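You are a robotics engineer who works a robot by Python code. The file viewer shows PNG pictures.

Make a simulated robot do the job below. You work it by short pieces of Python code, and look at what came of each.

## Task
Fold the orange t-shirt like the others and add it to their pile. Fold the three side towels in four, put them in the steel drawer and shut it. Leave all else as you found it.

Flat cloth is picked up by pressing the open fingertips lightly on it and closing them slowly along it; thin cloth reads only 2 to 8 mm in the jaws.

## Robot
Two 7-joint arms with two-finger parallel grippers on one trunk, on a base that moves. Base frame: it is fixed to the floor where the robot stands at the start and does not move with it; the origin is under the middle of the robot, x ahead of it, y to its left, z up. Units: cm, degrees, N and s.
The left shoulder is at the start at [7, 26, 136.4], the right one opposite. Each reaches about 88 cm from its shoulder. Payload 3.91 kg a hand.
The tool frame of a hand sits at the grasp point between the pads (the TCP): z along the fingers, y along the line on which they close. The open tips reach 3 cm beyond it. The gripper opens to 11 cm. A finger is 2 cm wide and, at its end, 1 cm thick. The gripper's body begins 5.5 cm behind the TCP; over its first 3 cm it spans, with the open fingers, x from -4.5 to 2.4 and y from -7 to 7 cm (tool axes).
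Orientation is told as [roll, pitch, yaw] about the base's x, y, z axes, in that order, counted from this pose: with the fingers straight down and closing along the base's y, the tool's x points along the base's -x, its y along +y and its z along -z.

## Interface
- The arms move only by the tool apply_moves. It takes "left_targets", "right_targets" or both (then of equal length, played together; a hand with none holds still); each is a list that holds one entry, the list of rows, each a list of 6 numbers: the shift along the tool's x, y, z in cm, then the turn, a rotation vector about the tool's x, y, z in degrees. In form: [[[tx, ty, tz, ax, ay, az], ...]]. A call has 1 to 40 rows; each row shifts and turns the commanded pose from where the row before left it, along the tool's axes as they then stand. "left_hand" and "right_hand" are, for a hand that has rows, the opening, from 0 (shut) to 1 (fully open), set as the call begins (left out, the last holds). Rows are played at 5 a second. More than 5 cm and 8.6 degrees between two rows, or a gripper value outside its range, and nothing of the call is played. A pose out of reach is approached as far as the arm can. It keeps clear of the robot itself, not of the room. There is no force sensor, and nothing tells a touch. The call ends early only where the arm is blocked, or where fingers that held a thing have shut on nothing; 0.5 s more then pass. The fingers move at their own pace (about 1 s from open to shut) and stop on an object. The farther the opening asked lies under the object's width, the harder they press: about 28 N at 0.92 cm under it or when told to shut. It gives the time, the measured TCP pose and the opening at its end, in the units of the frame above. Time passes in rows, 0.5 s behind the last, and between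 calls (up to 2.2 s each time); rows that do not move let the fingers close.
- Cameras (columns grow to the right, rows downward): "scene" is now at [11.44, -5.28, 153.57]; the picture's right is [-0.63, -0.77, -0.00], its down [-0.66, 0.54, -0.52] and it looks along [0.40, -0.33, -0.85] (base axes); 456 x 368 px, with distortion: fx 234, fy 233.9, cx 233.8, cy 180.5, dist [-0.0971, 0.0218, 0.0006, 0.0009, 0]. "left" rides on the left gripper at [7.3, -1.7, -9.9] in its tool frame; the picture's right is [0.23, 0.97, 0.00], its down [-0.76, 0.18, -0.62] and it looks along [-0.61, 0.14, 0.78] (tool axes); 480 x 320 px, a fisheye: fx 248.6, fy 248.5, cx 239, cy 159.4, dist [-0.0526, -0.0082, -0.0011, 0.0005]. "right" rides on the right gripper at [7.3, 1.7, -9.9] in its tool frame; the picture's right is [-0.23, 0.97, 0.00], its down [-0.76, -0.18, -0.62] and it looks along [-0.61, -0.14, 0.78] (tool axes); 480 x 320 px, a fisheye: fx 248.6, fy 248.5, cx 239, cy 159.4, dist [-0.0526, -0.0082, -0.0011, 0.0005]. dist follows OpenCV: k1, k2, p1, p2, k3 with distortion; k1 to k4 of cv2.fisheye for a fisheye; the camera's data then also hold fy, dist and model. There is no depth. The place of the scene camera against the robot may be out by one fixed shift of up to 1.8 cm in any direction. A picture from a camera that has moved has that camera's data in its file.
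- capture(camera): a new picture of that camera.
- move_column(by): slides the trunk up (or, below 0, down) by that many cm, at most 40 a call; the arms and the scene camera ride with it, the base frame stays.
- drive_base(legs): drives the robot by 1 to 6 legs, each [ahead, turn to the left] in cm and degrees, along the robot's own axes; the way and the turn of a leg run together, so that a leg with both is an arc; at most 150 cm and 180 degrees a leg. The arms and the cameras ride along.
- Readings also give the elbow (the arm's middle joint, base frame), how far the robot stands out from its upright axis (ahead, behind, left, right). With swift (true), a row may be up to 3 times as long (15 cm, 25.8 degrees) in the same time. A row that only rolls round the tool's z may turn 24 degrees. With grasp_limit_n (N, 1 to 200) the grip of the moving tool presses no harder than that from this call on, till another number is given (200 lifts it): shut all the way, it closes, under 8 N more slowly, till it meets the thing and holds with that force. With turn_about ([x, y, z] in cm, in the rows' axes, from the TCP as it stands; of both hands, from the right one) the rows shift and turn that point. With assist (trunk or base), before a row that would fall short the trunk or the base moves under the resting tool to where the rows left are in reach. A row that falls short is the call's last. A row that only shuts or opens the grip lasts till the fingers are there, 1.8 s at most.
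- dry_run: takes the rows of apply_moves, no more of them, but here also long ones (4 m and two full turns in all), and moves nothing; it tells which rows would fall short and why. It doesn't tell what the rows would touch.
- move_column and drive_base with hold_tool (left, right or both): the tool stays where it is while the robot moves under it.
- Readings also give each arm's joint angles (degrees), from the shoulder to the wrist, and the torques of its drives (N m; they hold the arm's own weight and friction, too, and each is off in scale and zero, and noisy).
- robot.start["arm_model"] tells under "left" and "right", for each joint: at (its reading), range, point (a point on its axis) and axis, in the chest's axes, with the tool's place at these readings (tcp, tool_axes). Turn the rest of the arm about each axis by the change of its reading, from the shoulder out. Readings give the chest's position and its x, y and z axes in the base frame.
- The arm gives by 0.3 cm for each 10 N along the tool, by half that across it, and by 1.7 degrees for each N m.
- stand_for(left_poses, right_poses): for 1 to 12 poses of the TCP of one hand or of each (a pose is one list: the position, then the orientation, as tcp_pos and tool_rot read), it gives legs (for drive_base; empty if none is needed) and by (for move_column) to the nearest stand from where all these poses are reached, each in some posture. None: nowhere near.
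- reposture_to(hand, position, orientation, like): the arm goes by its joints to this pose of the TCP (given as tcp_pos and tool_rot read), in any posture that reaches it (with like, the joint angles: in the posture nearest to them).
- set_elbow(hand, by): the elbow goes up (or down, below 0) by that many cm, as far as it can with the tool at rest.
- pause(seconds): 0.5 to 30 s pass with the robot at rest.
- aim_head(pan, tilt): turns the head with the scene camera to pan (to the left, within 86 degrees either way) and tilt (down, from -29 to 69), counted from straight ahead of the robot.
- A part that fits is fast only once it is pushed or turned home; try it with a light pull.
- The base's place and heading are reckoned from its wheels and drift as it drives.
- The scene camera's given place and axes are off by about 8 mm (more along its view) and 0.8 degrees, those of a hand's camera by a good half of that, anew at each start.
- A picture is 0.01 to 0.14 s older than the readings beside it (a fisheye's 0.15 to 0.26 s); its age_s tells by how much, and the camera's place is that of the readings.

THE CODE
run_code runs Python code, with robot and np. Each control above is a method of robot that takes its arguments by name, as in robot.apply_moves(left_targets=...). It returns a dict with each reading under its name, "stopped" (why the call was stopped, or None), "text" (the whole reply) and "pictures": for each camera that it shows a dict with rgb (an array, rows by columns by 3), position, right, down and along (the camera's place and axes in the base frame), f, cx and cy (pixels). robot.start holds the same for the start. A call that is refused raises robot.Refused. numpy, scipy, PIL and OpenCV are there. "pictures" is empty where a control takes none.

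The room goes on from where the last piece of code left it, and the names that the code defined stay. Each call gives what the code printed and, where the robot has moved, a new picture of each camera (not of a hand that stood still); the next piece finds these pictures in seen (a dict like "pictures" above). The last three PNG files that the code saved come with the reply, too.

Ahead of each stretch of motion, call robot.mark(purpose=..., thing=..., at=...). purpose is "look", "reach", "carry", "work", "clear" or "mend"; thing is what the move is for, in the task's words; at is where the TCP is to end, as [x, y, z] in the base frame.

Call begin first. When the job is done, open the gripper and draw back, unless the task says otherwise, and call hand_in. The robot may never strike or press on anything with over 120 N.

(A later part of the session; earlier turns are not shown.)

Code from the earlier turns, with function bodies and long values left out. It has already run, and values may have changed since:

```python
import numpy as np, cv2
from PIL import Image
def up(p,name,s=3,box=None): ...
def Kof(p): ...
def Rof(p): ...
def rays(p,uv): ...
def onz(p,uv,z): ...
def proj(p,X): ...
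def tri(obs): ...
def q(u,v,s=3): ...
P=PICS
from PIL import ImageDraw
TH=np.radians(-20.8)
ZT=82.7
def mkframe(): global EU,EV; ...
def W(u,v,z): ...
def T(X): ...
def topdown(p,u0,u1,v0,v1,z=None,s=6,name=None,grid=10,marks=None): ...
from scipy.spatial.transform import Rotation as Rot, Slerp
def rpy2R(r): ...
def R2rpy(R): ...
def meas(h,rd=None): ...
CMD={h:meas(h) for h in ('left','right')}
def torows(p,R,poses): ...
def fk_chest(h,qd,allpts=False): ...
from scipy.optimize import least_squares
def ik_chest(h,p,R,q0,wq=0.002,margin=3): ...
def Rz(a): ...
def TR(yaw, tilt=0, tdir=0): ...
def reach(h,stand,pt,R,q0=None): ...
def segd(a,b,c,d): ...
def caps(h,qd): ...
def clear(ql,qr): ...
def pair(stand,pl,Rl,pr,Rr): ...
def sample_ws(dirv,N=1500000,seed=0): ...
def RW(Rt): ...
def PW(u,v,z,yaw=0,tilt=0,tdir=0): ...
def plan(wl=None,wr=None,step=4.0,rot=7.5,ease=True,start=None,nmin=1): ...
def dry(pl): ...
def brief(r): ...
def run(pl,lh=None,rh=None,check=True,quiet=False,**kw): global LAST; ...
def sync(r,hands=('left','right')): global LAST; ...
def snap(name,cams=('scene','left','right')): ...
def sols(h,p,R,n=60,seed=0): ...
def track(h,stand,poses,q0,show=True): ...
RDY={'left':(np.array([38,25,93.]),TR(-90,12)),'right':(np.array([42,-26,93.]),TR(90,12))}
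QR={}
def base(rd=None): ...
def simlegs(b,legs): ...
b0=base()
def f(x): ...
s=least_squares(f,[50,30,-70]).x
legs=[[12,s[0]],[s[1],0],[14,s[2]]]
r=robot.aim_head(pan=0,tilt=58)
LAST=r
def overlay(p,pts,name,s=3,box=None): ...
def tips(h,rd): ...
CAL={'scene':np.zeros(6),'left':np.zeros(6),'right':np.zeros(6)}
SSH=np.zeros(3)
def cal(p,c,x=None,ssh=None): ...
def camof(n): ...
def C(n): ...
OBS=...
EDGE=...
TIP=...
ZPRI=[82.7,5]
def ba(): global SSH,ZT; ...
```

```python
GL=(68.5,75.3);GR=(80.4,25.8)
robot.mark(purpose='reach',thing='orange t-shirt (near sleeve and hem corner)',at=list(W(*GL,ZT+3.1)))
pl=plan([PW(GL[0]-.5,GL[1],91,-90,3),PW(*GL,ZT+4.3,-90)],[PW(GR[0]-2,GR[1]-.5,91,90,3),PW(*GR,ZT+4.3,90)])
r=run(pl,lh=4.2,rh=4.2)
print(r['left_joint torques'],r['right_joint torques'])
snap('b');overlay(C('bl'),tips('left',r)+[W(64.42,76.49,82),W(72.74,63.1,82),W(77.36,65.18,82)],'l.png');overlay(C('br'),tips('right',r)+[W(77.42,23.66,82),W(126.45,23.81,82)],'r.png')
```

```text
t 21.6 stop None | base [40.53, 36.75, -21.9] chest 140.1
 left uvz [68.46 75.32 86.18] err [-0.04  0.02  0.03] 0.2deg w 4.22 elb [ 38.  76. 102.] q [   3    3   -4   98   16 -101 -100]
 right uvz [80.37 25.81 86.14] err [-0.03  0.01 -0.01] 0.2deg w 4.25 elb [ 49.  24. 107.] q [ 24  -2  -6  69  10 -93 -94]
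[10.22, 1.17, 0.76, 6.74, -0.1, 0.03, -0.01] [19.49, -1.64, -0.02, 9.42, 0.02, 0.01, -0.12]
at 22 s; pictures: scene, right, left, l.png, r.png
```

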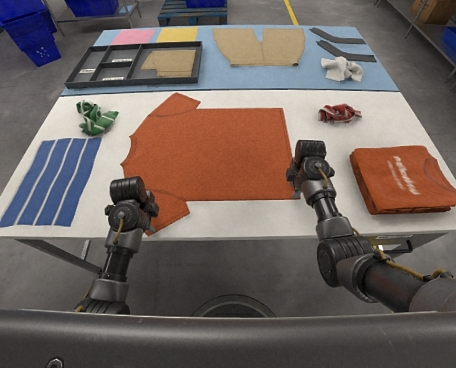

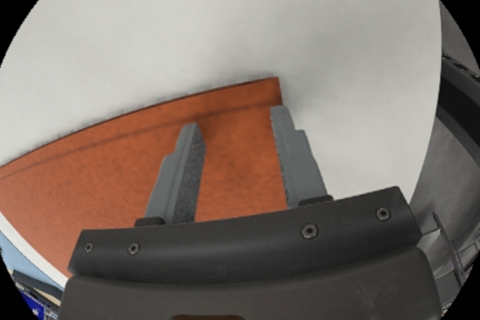

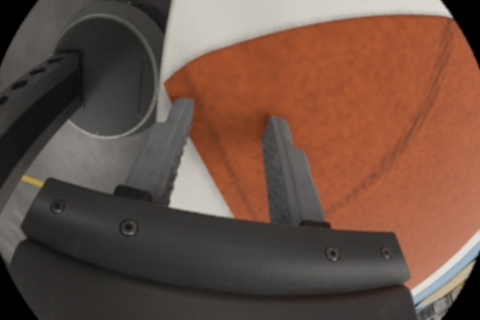

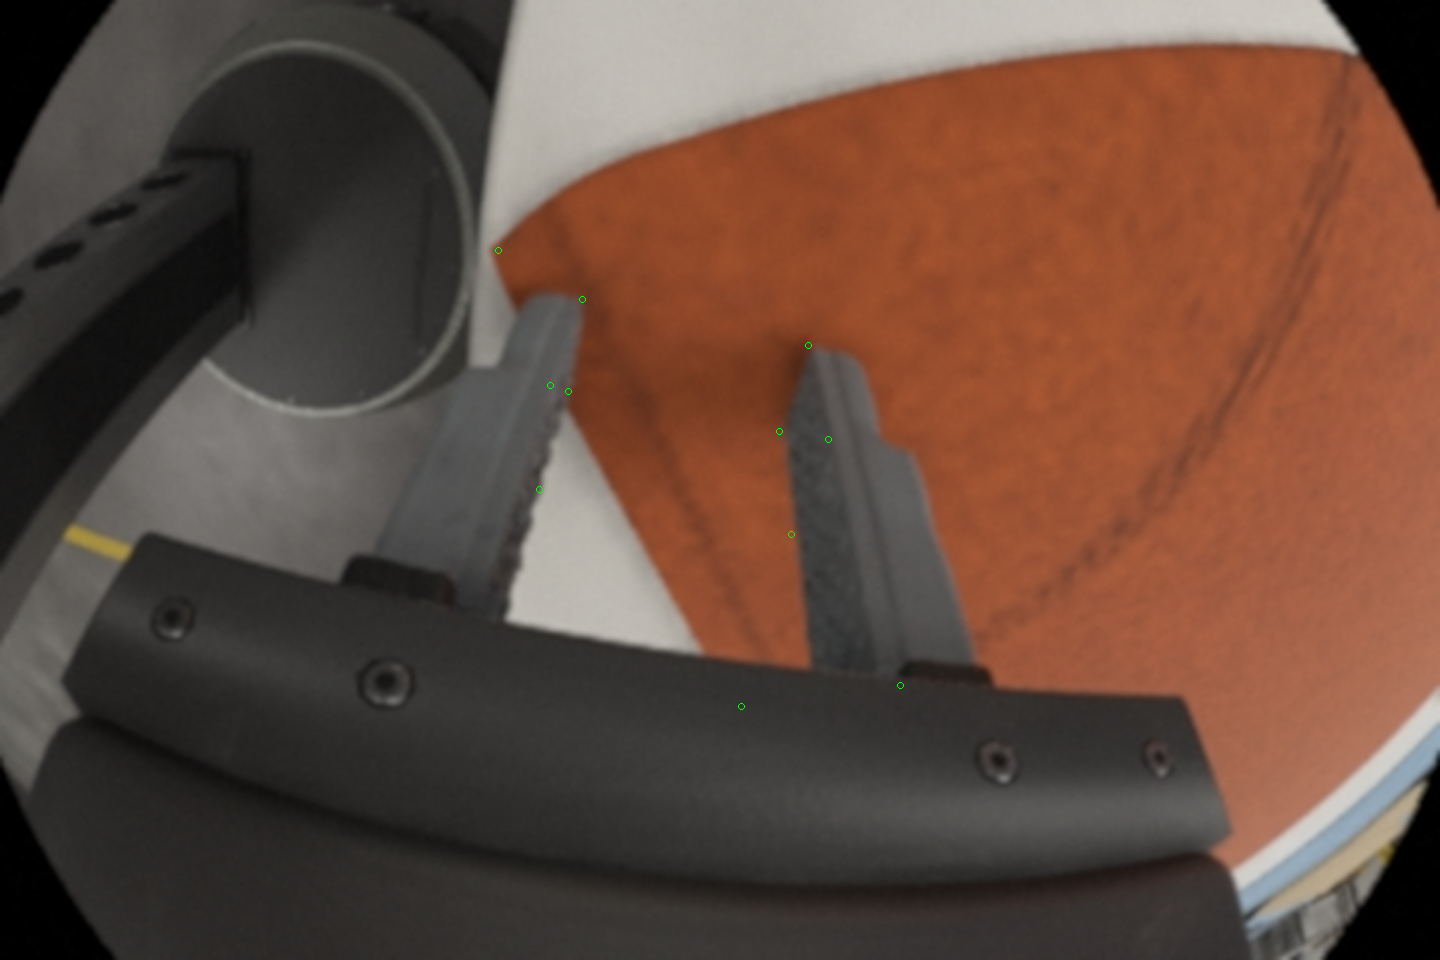

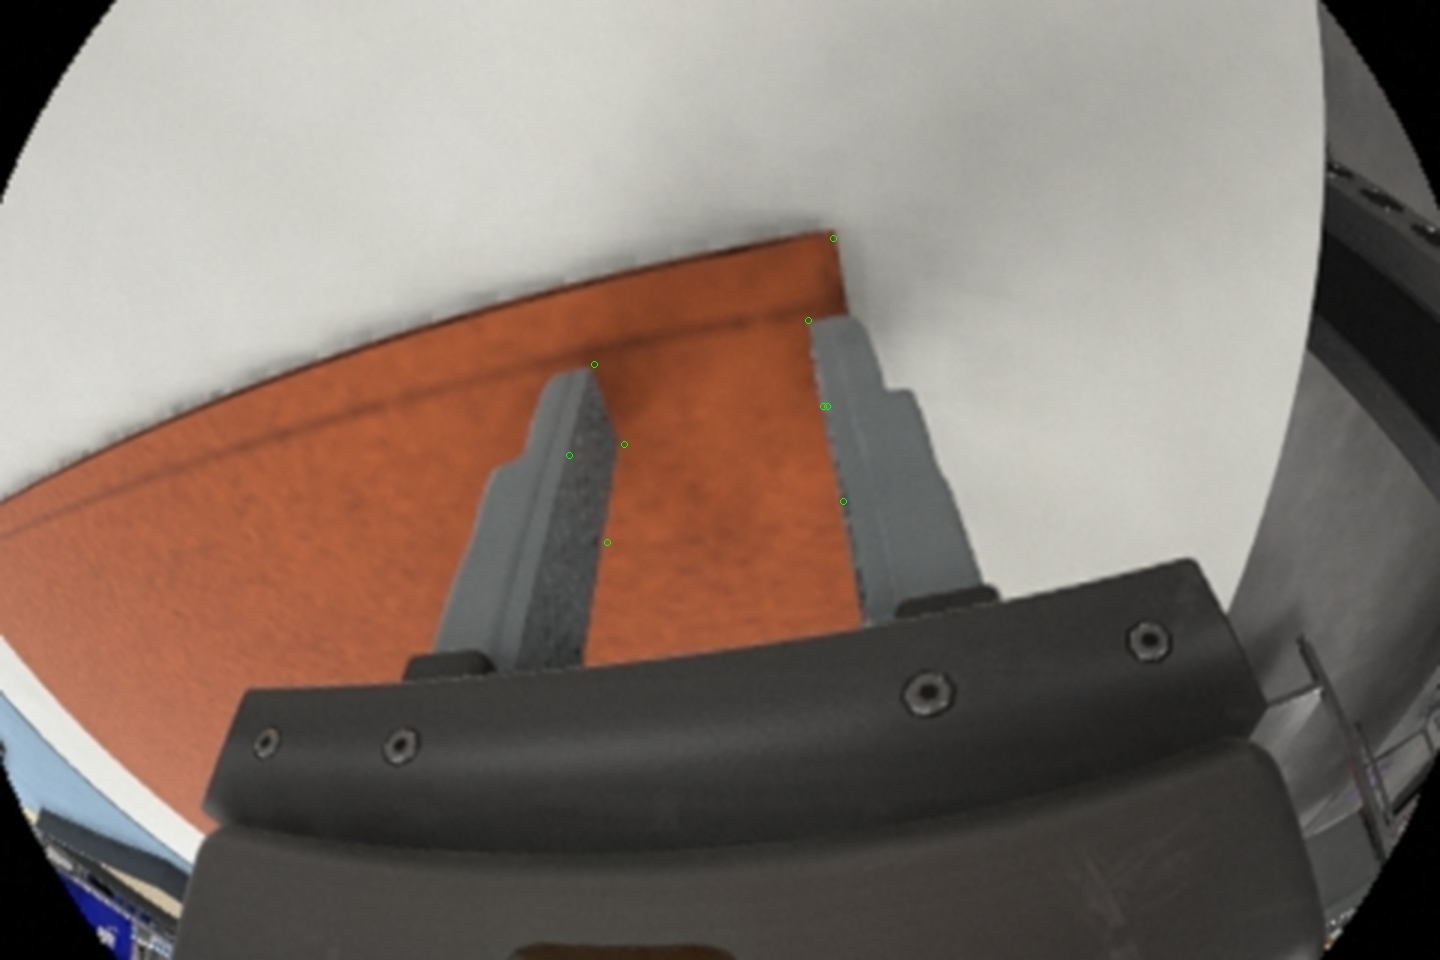

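```python
OBS[0][1].append(('bl',(493,248)));OBS[5][1].append(('br',(834,230)))
EDGE['a']+= [('bl',[(515,3),(490,150),(478,300)]),('br',[(1316,5),(1315,280),(1240,575)])]
TIP+=[('bl','left',[((1,-1),(582,298)),((-1,-1),(570,385)),((1,1),(814,349)),((-1,1),(787,428))]),('br','right',[((1,-1),(590,368)),((-1,-1),(617,445)),((1,1),(808,322))])]
print(ba()[[0,5]])
zc=ZT+3.0
pl=plan([PW(GL[0]+.2,GL[1]+.1,zc,-90)],[PW(GR[0]+.2,GR[1]-.2,zc,90)],nmin=3)
r=run(pl)
print(r['left_joint torques'],r['right_joint torques'])
```

```text
{'scene': array([-0.05, -0.11,  1.16,  0.38, -0.16, -0.06]), 'left': array([ 0.55,  0.06,  0.99,  0.09,  0.05, -0.09]), 'right': array([ 0.13, -0.26,  0.03, -0.01,  0.01, -0.04])} [-0.46 -0.66 -0.17] ZT 81.76 +- 0.11 [ 0.94 63.94  0.13 63.98 -0.17] rms 0.5362052768888463 3.3046499187975438
[[64.33 76.48 82.01]
 [77.34 23.55 81.93]]
t 22.5 stop None | base [40.53, 36.75, -21.9] chest 140.1
 left uvz [68.6  75.42 85.25] err [-0.1   0.02  0.49] 0.2deg w 4.22 elb [ 38.  76. 102.] q [   4    2   -4   95   16  -99 -101]
 right uvz [80.5  25.63 85.2 ] err [-0.1   0.03  0.44] 0.4deg w 4.25 elb [ 50.  24. 107.] q [ 24  -2  -5  67   9 -90 -95]
[6.69, 0.65, 1.27, 3.13, -0.16, 0.18, -0.07] [15.08, -0.57, 0.01, 6.44, 0.11, 0.07, -0.09]
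at 23 s; pictures: scene, right, left
```

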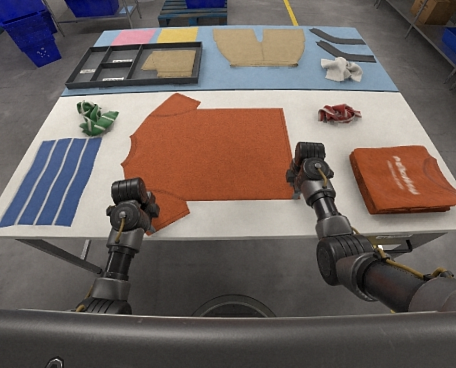

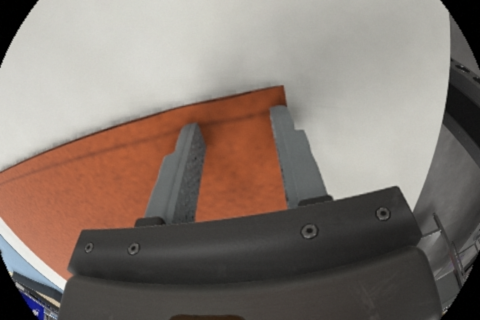

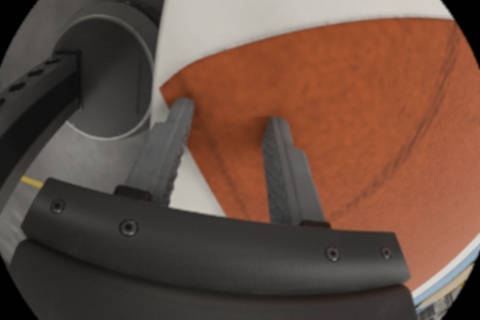

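```python
ZT=82.0;ZG=84.98
def shifted(h,du=0,dv=0,dz=0,z=None):
    p,R=CMD[h];p=p+W(du,dv,dz)
    if z is not None: p=np.array([p[0],p[1],z])
    return (p,R)
pl={h:[shifted(h,z=ZG)]*6 for h in ('left','right')}
r=run(pl,lh=0,rh=0,grasp_limit_n=7)
print(r['left_joint torques'],r['right_joint torques'])
snap('c');up(P['cl'],'l.png',2);up(P['cr'],'r.png',2)
```

```text
t 24.3 stop None | base [40.53, 36.75, -21.9] chest 140.1
 left uvz [68.7  75.45 85.27] err [0.   0.05 0.29] 0.2deg w 2.11 elb [ 38.  76. 102.] q [   4    2   -4   96   16  -99 -101]
 right uvz [80.59 25.62 85.23] err [-0.01  0.02  0.25] 0.3deg w 1.97 elb [ 50.  24. 107.] q [ 24  -2  -6  67   9 -91 -94]
[8.17, 0.76, 0.99, 4.96, -0.2, 0.16, 0.0] [15.72, -1.29, -0.28, 7.58, 0.06, -0.04, 0.01]
at 24 s; pictures: scene, right, left, l.png, r.png
```

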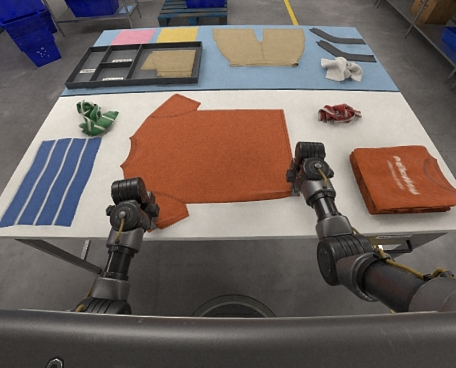

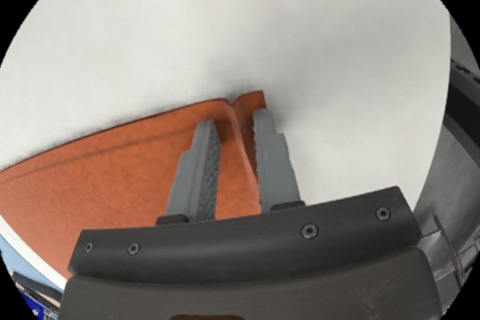

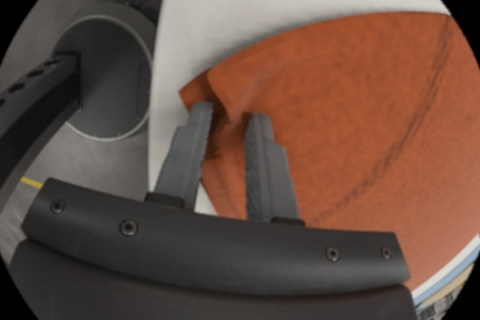

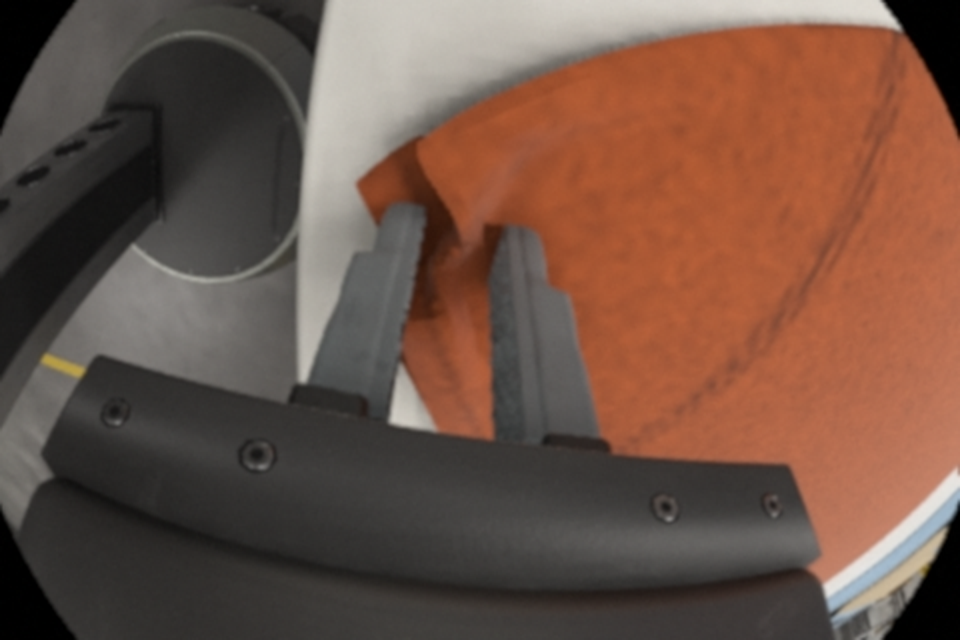

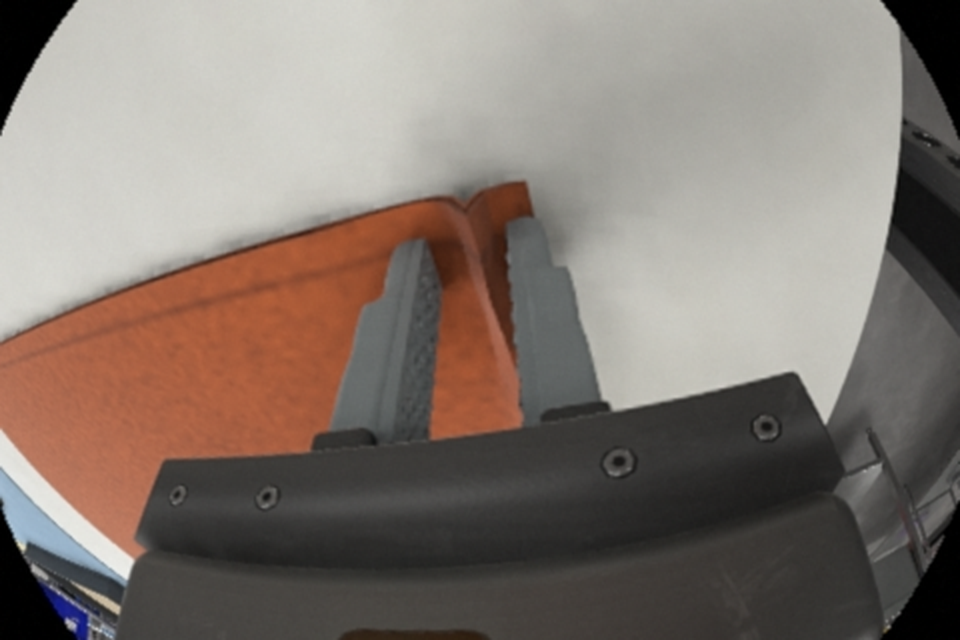

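```python
pl={h:[shifted(h,z=ZG+.05)]*3 for h in ('left','right')}
r=run(pl,lh=0,rh=0,grasp_limit_n=200)
snap('c');up(P['cl'],'l.png',2);up(P['cr'],'r.png',2)
```

```text
t 26.1 stop None | base [40.53, 36.75, -21.9] chest 140.1
 left uvz [68.69 75.48 85.29] err [-0.01  0.08  0.26] 0.3deg w 0.37 elb [ 38.  76. 102.] q [   4    2   -3   96   16  -99 -101]
 right uvz [80.53 25.62 85.23] err [-0.07  0.02  0.2 ] 0.4deg w 0.54 elb [ 50.  24. 107.] q [ 24  -2  -6  67   9 -91 -94]
at 26 s; pictures: scene, right, left, l.png, r.png
```

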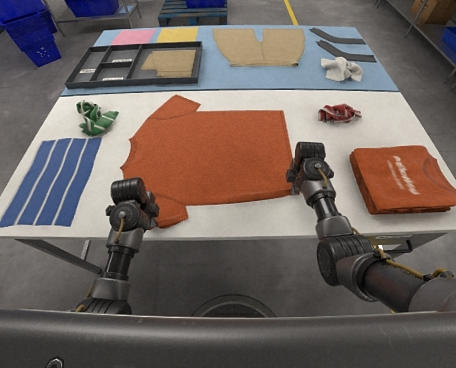

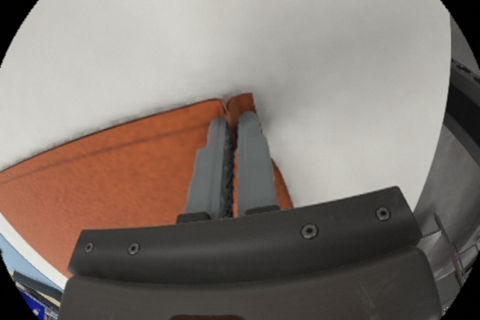

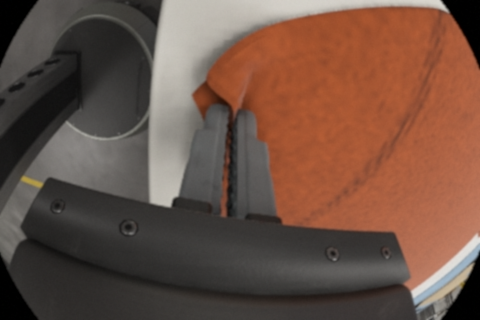

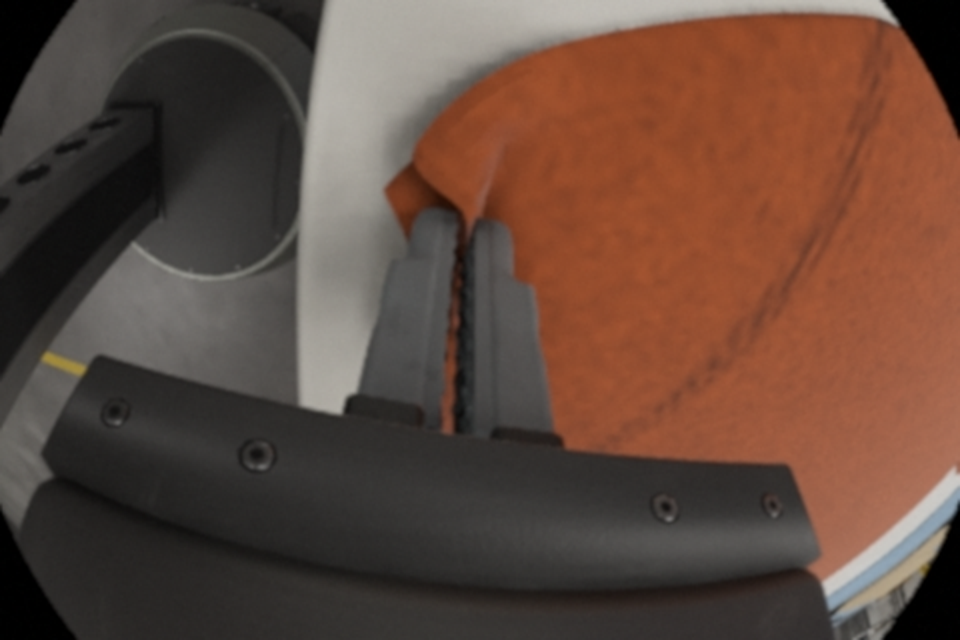

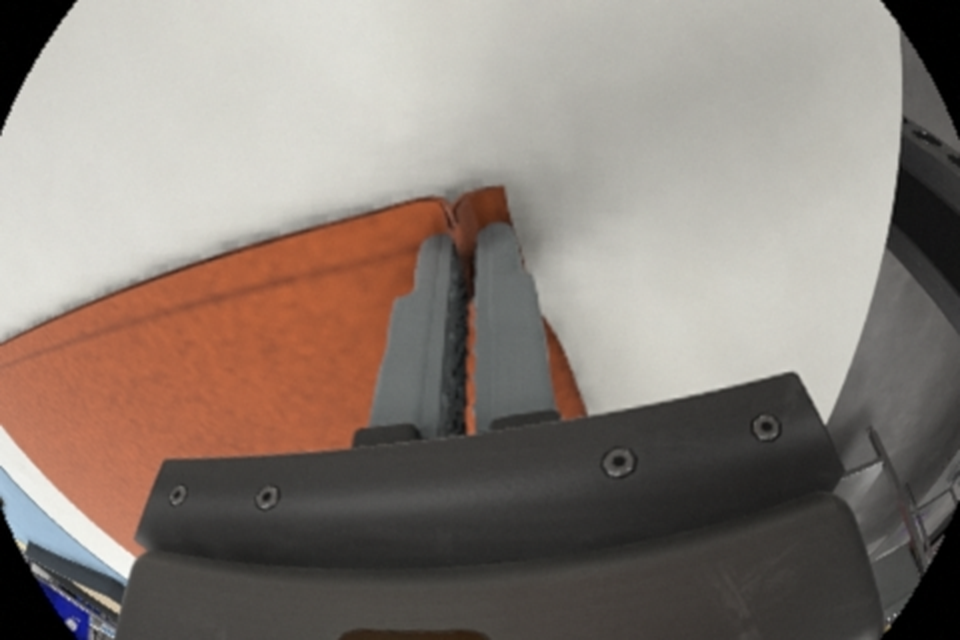

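```python
up(P['cs'],'a.png',10,(340,135,456,225));up(P['s0'],'b.png',10,(160,75,275,165))
for z in (86,87,88):
    print(z,T(onz(C('s0'),[q(505,308),q(710,257),q(540,447),q(783,378),q(786,345),q(742,280)],z))[:,:2].round(1).tolist())
```

```text
86 [[98.6, -0.0], [100.1, -31.6], [71.4, 0.0], [72.8, -32.5], [78.5, -35.3], [93.4, -34.4]]
87 [[97.4, -0.1], [98.8, -31.2], [70.5, -0.0], [71.9, -32.1], [77.5, -34.8], [92.2, -33.9]]
88 [[96.1, -0.1], [97.5, -30.7], [69.6, -0.0], [71.0, -31.6], [76.5, -34.3], [91.0, -33.4]]
at 26 s; pictures: a.png, b.png
```

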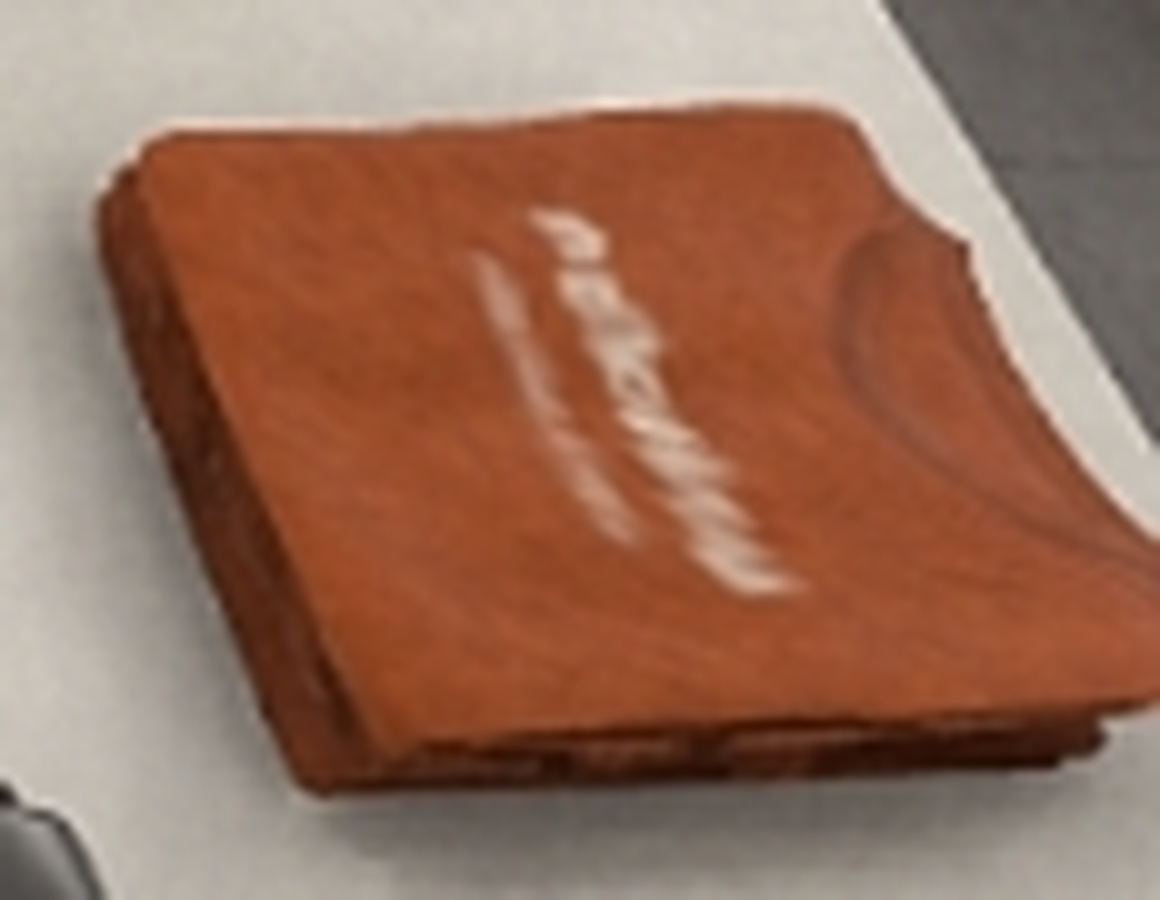

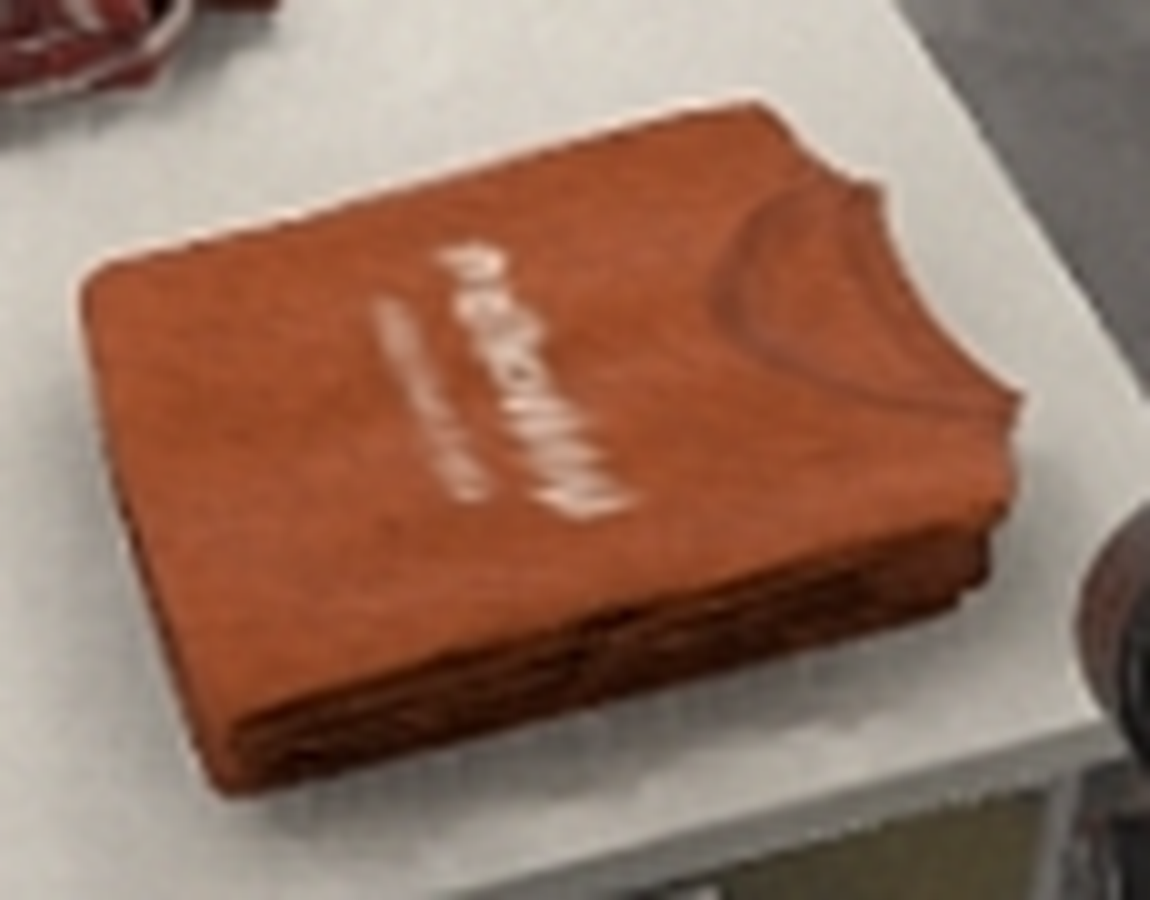

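```python
robot.mark(purpose='work',thing='orange t-shirt: draw nearer and fold the near side',at=list(W(85,75.4,87)))
pl=plan([PW(66.5,75.4,87.3,-90,1),PW(58,75.4,88,-90,5),PW(49.7,75.4,88,-90,10)],[PW(78.4,25.6,87.3,90,1),PW(69.9,25.6,88,90,5),PW(61.6,25.6,88,90,8)],step=2.0)
r=run(pl)
snap('d');up(P['ds'],'a.png');topdown(C('ds'),45,135,0,115,name='t.png',s=10);
```

```text
t 29.1 stop None | base [40.53, 36.75, -21.9] chest 140.1
 left uvz [49.64 75.46 88.04] err [-0.06  0.06  0.04] 0.4deg w 0.37 elb [ 16.  77. 106.] q [ -31    4   -6  128   20  -87 -101]
 right uvz [61.53 25.63 88.01] err [-0.07  0.03  0.01] 0.4deg w 0.51 elb [ 29.  20. 102.] q [ -8   6 -14 114  14 -97 -89]
at 29 s; pictures: scene, right, left, a.png, t.png
```

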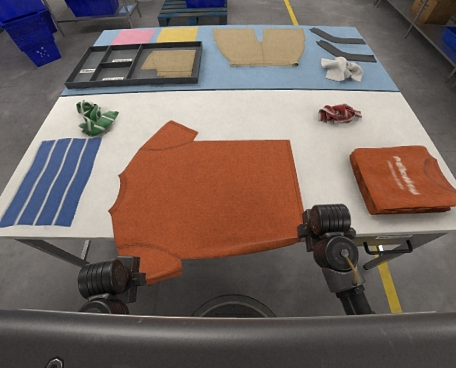

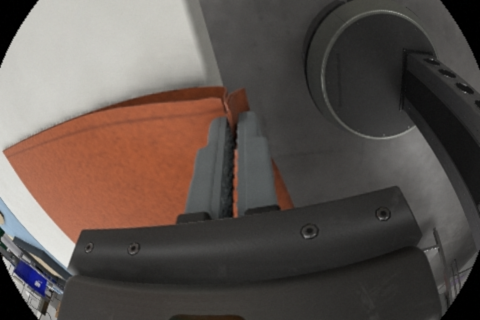

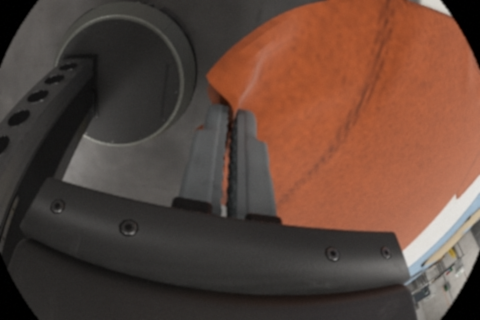

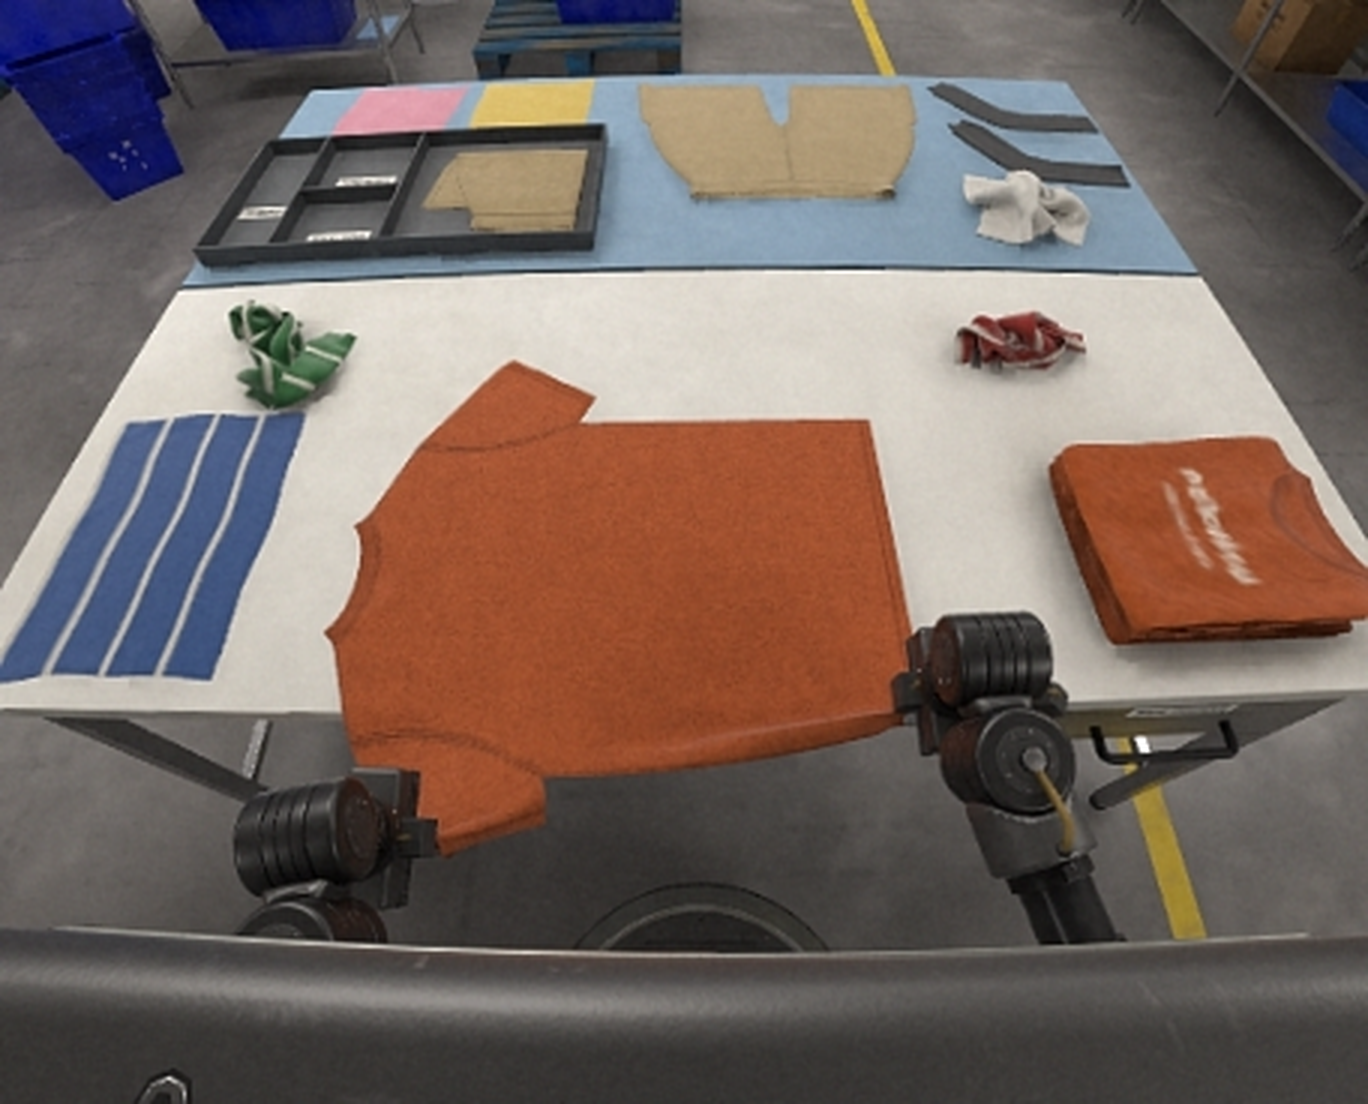

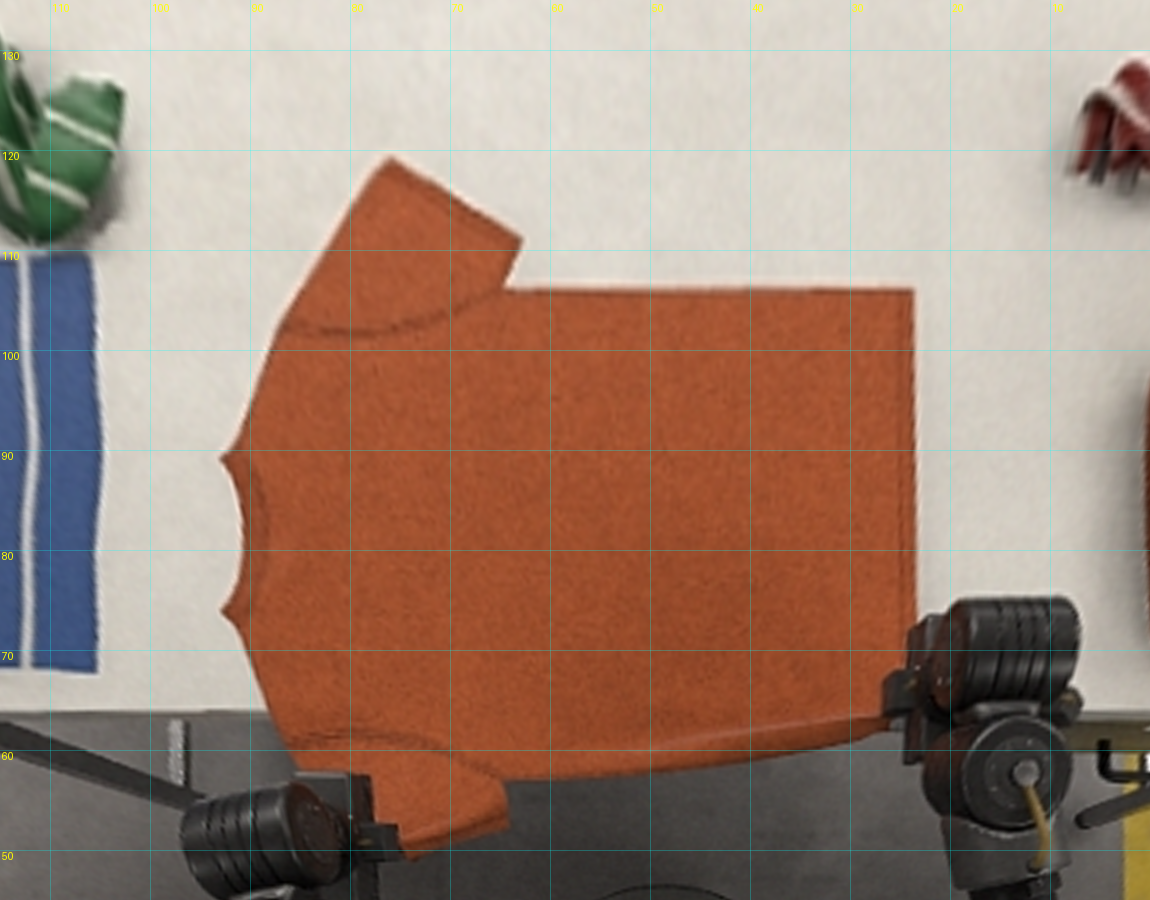

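```python
wl=[];wr=[]
for a,ll,lr in [(35,20,10),(65,26,10),(95,22,8),(125,14,3),(150,6,-3),(172,0,-8)]:
    c,s_=np.cos(np.radians(a)),np.sin(np.radians(a))
    wl.append(PW(67.5-17.3*c,75.4,85.3+16*s_,-90,ll))
    wr.append(PW(67.5-5.5*c,25.6,86.6+4.6*s_-(0.6 if a>160 else 0),90,lr))
pl=plan(wl,wr,step=2.2)
print(len(pl['left']))
r=run(pl)
snap('e');up(P['es'],'a.png');topdown(C('es'),55,125,10,105,name='t.png',s=12);
```

```text
25
t 35.4 stop None | base [40.53, 36.75, -21.9] chest 140.1
 left uvz [84.53 75.4  87.58] err [-0.1   0.    0.05] 0.1deg w 0.37 elb [ 54.  75. 109.] q [  29    0    0   63   11  -92 -100]
 right uvz [72.93 25.55 86.66] err [-0.02 -0.05  0.02] 0.2deg w 0.51 elb [ 45.  23. 104.] q [  16    0   -8   82   10 -106  -93]
at 35 s; pictures: scene, right, left, a.png, t.png
```

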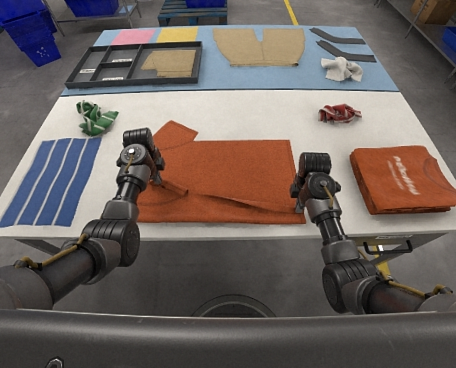

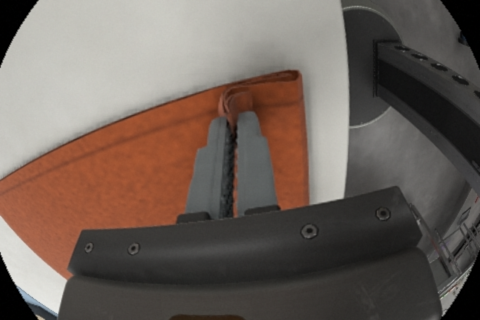

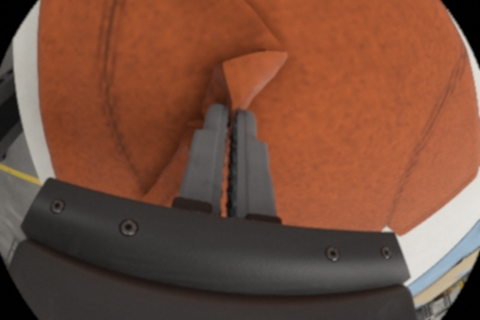

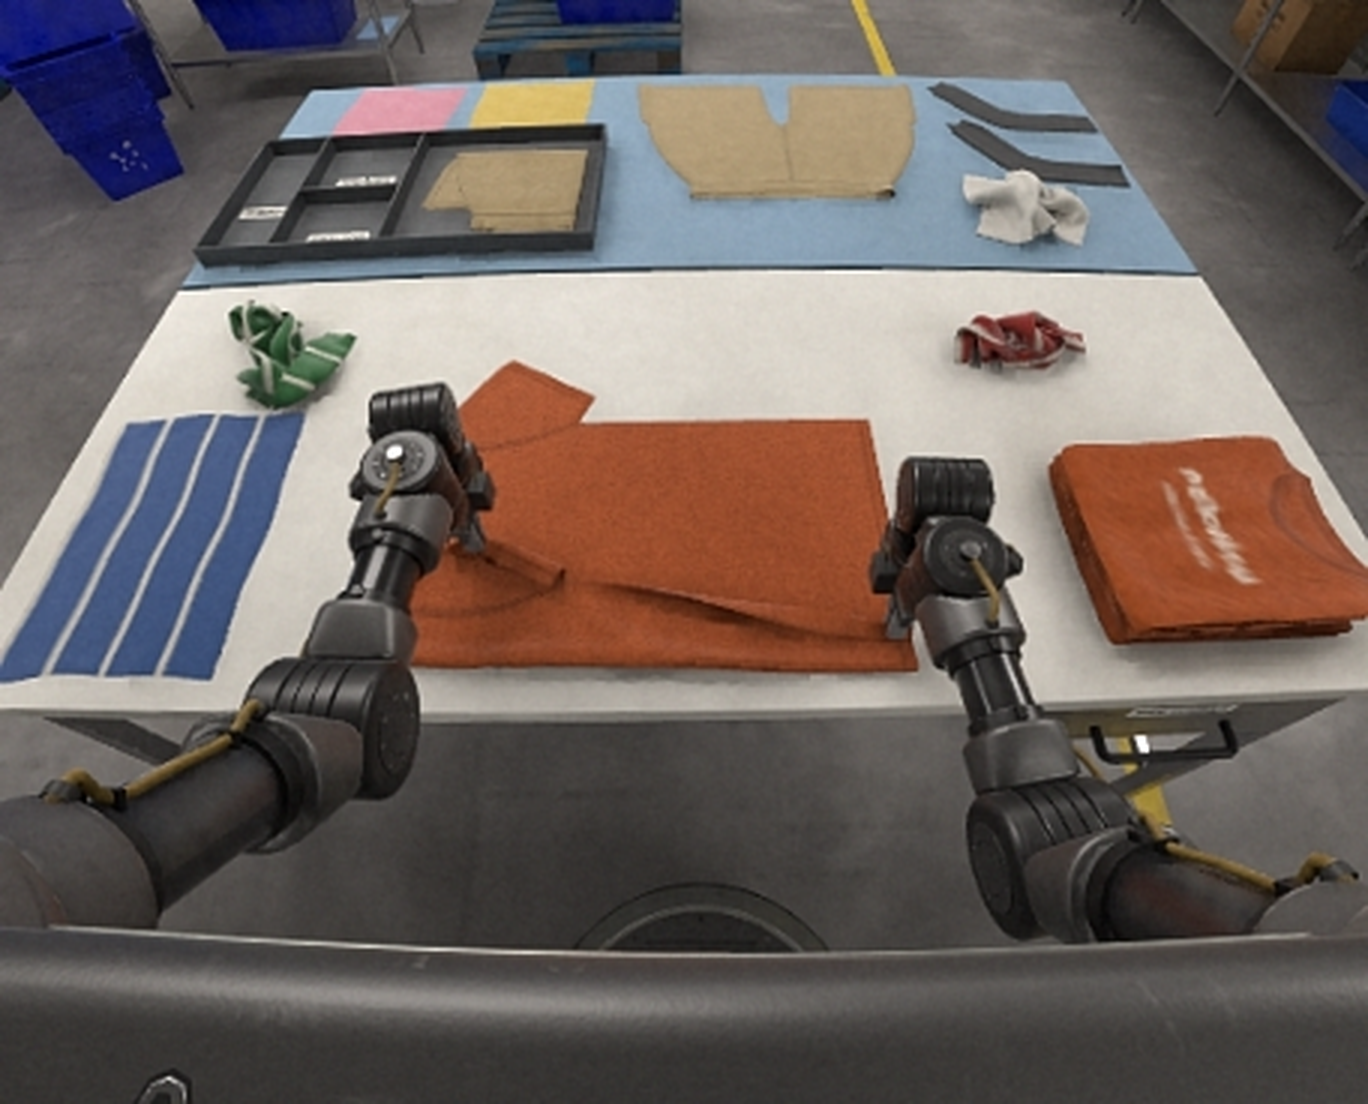

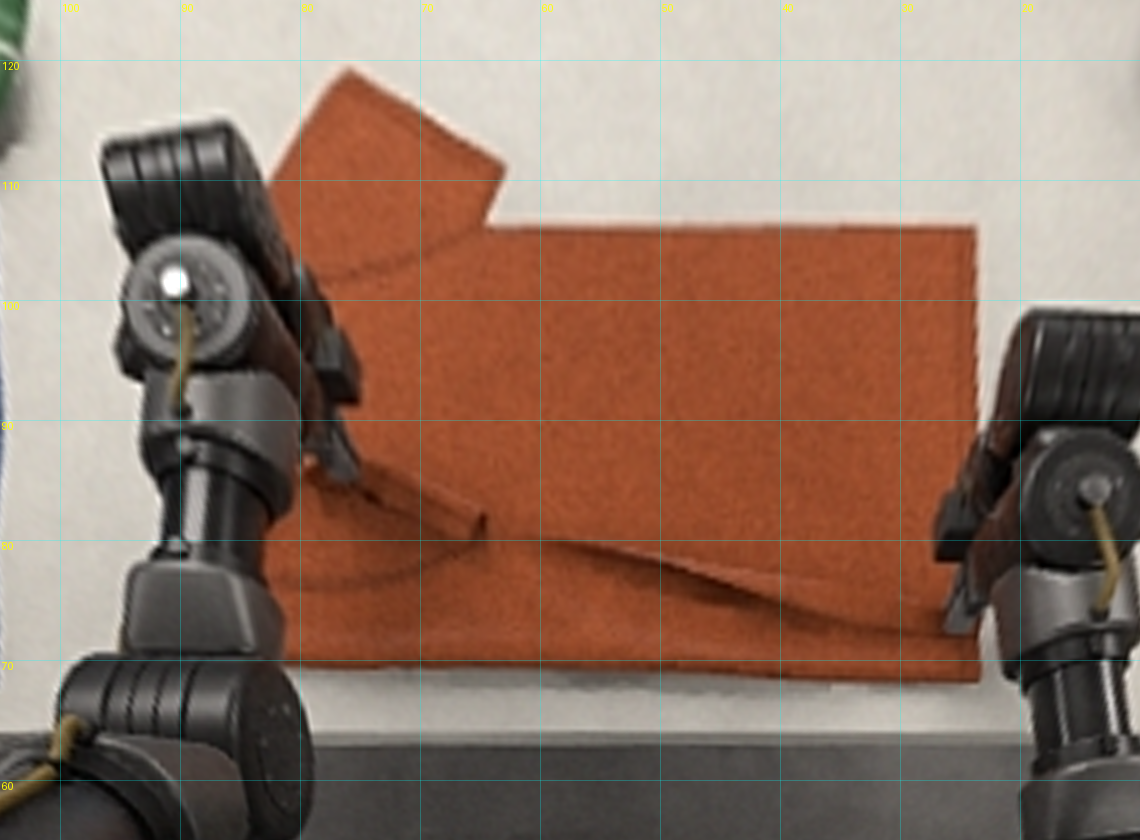

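```python
up(P['er'],'r.png',7,(170,50,340,190));up(P['el'],'l.png',5,(110,0,340,220))
```

```text
at 35 s; pictures: r.png, l.png
```

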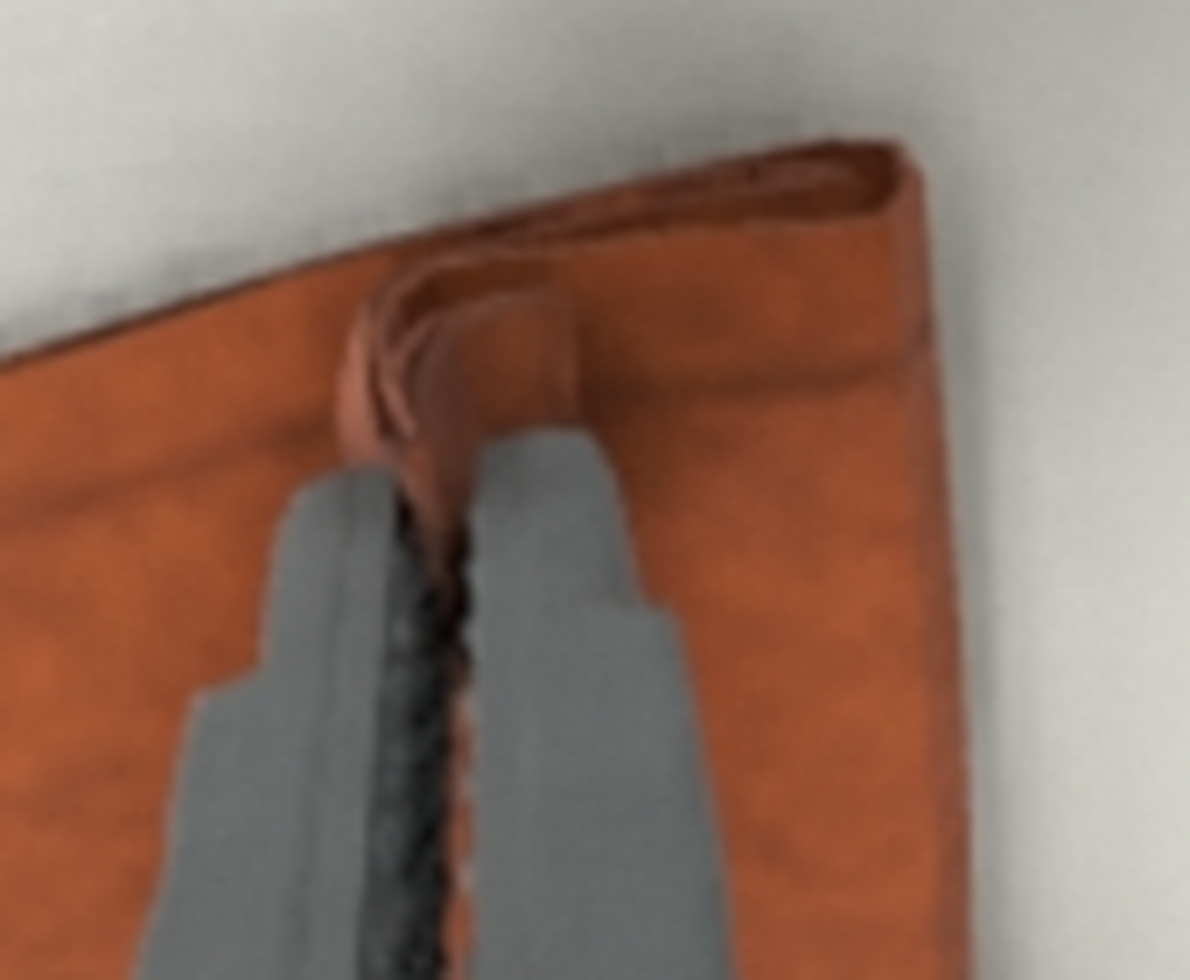

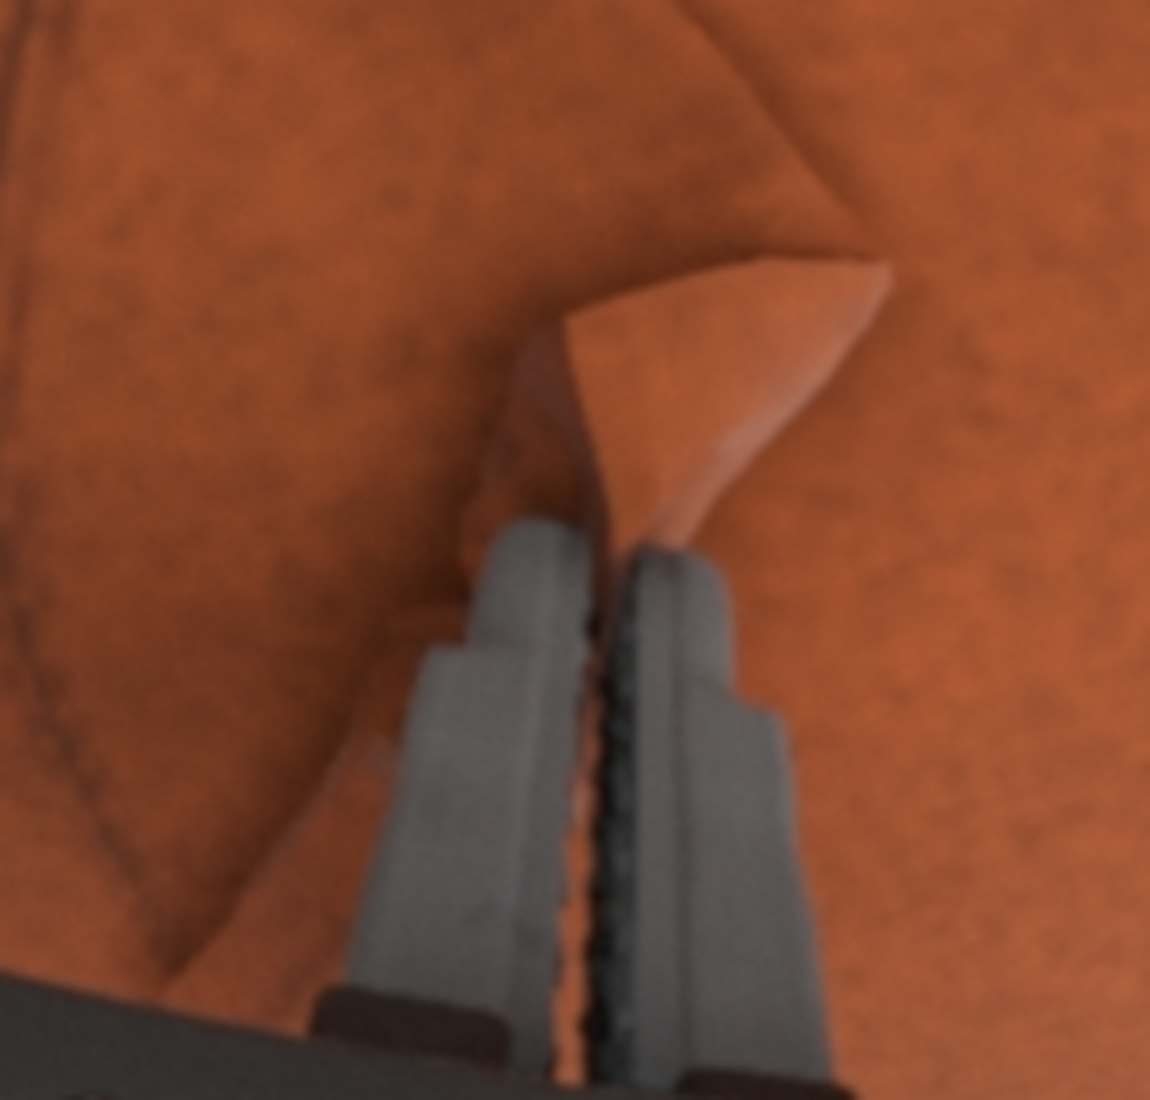

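```python
robot.mark(purpose='clear',thing='orange t-shirt: let go and brush the edge flat',at=list(W(86,75.4,95)))
pl=plan([PW(85.5,75.4,86.2,-90,2),PW(88,75.4,86.0,-90,8),PW(90.5,75.4,86.6,-90,14),PW(88,75.4,94,-90,14)],[PW(74,25.6,85.9,90,-4),PW(76.5,25.6,85.8,90,0),PW(79.5,25.6,86,90,3),PW(80,25.6,94,90,6)],step=2.0)
for h in pl: pl[h]=[CMD[h]]*2+pl[h]
r=run(pl,lh=3.6,rh=3.6)
snap('f');up(P['fs'],'a.png');topdown(C('fs'),55,125,10,105,name='t.png',s=12);
```

```text
t 38.7 stop None | base [40.53, 36.75, -21.9] chest 140.1
 left uvz [87.92 75.47 94.04] err [-0.08  0.07  0.04] 0.2deg w 3.57 elb [ 53.  75. 108.] q [ 28   0   0  77   9 -90 -98]
 right uvz [79.98 25.56 94.06] err [-0.02 -0.04  0.06] 0.1deg w 3.60 elb [ 48.  23. 106.] q [  21    0   -8   88    8 -103  -92]
at 39 s; pictures: scene, right, left, a.png, t.png
```

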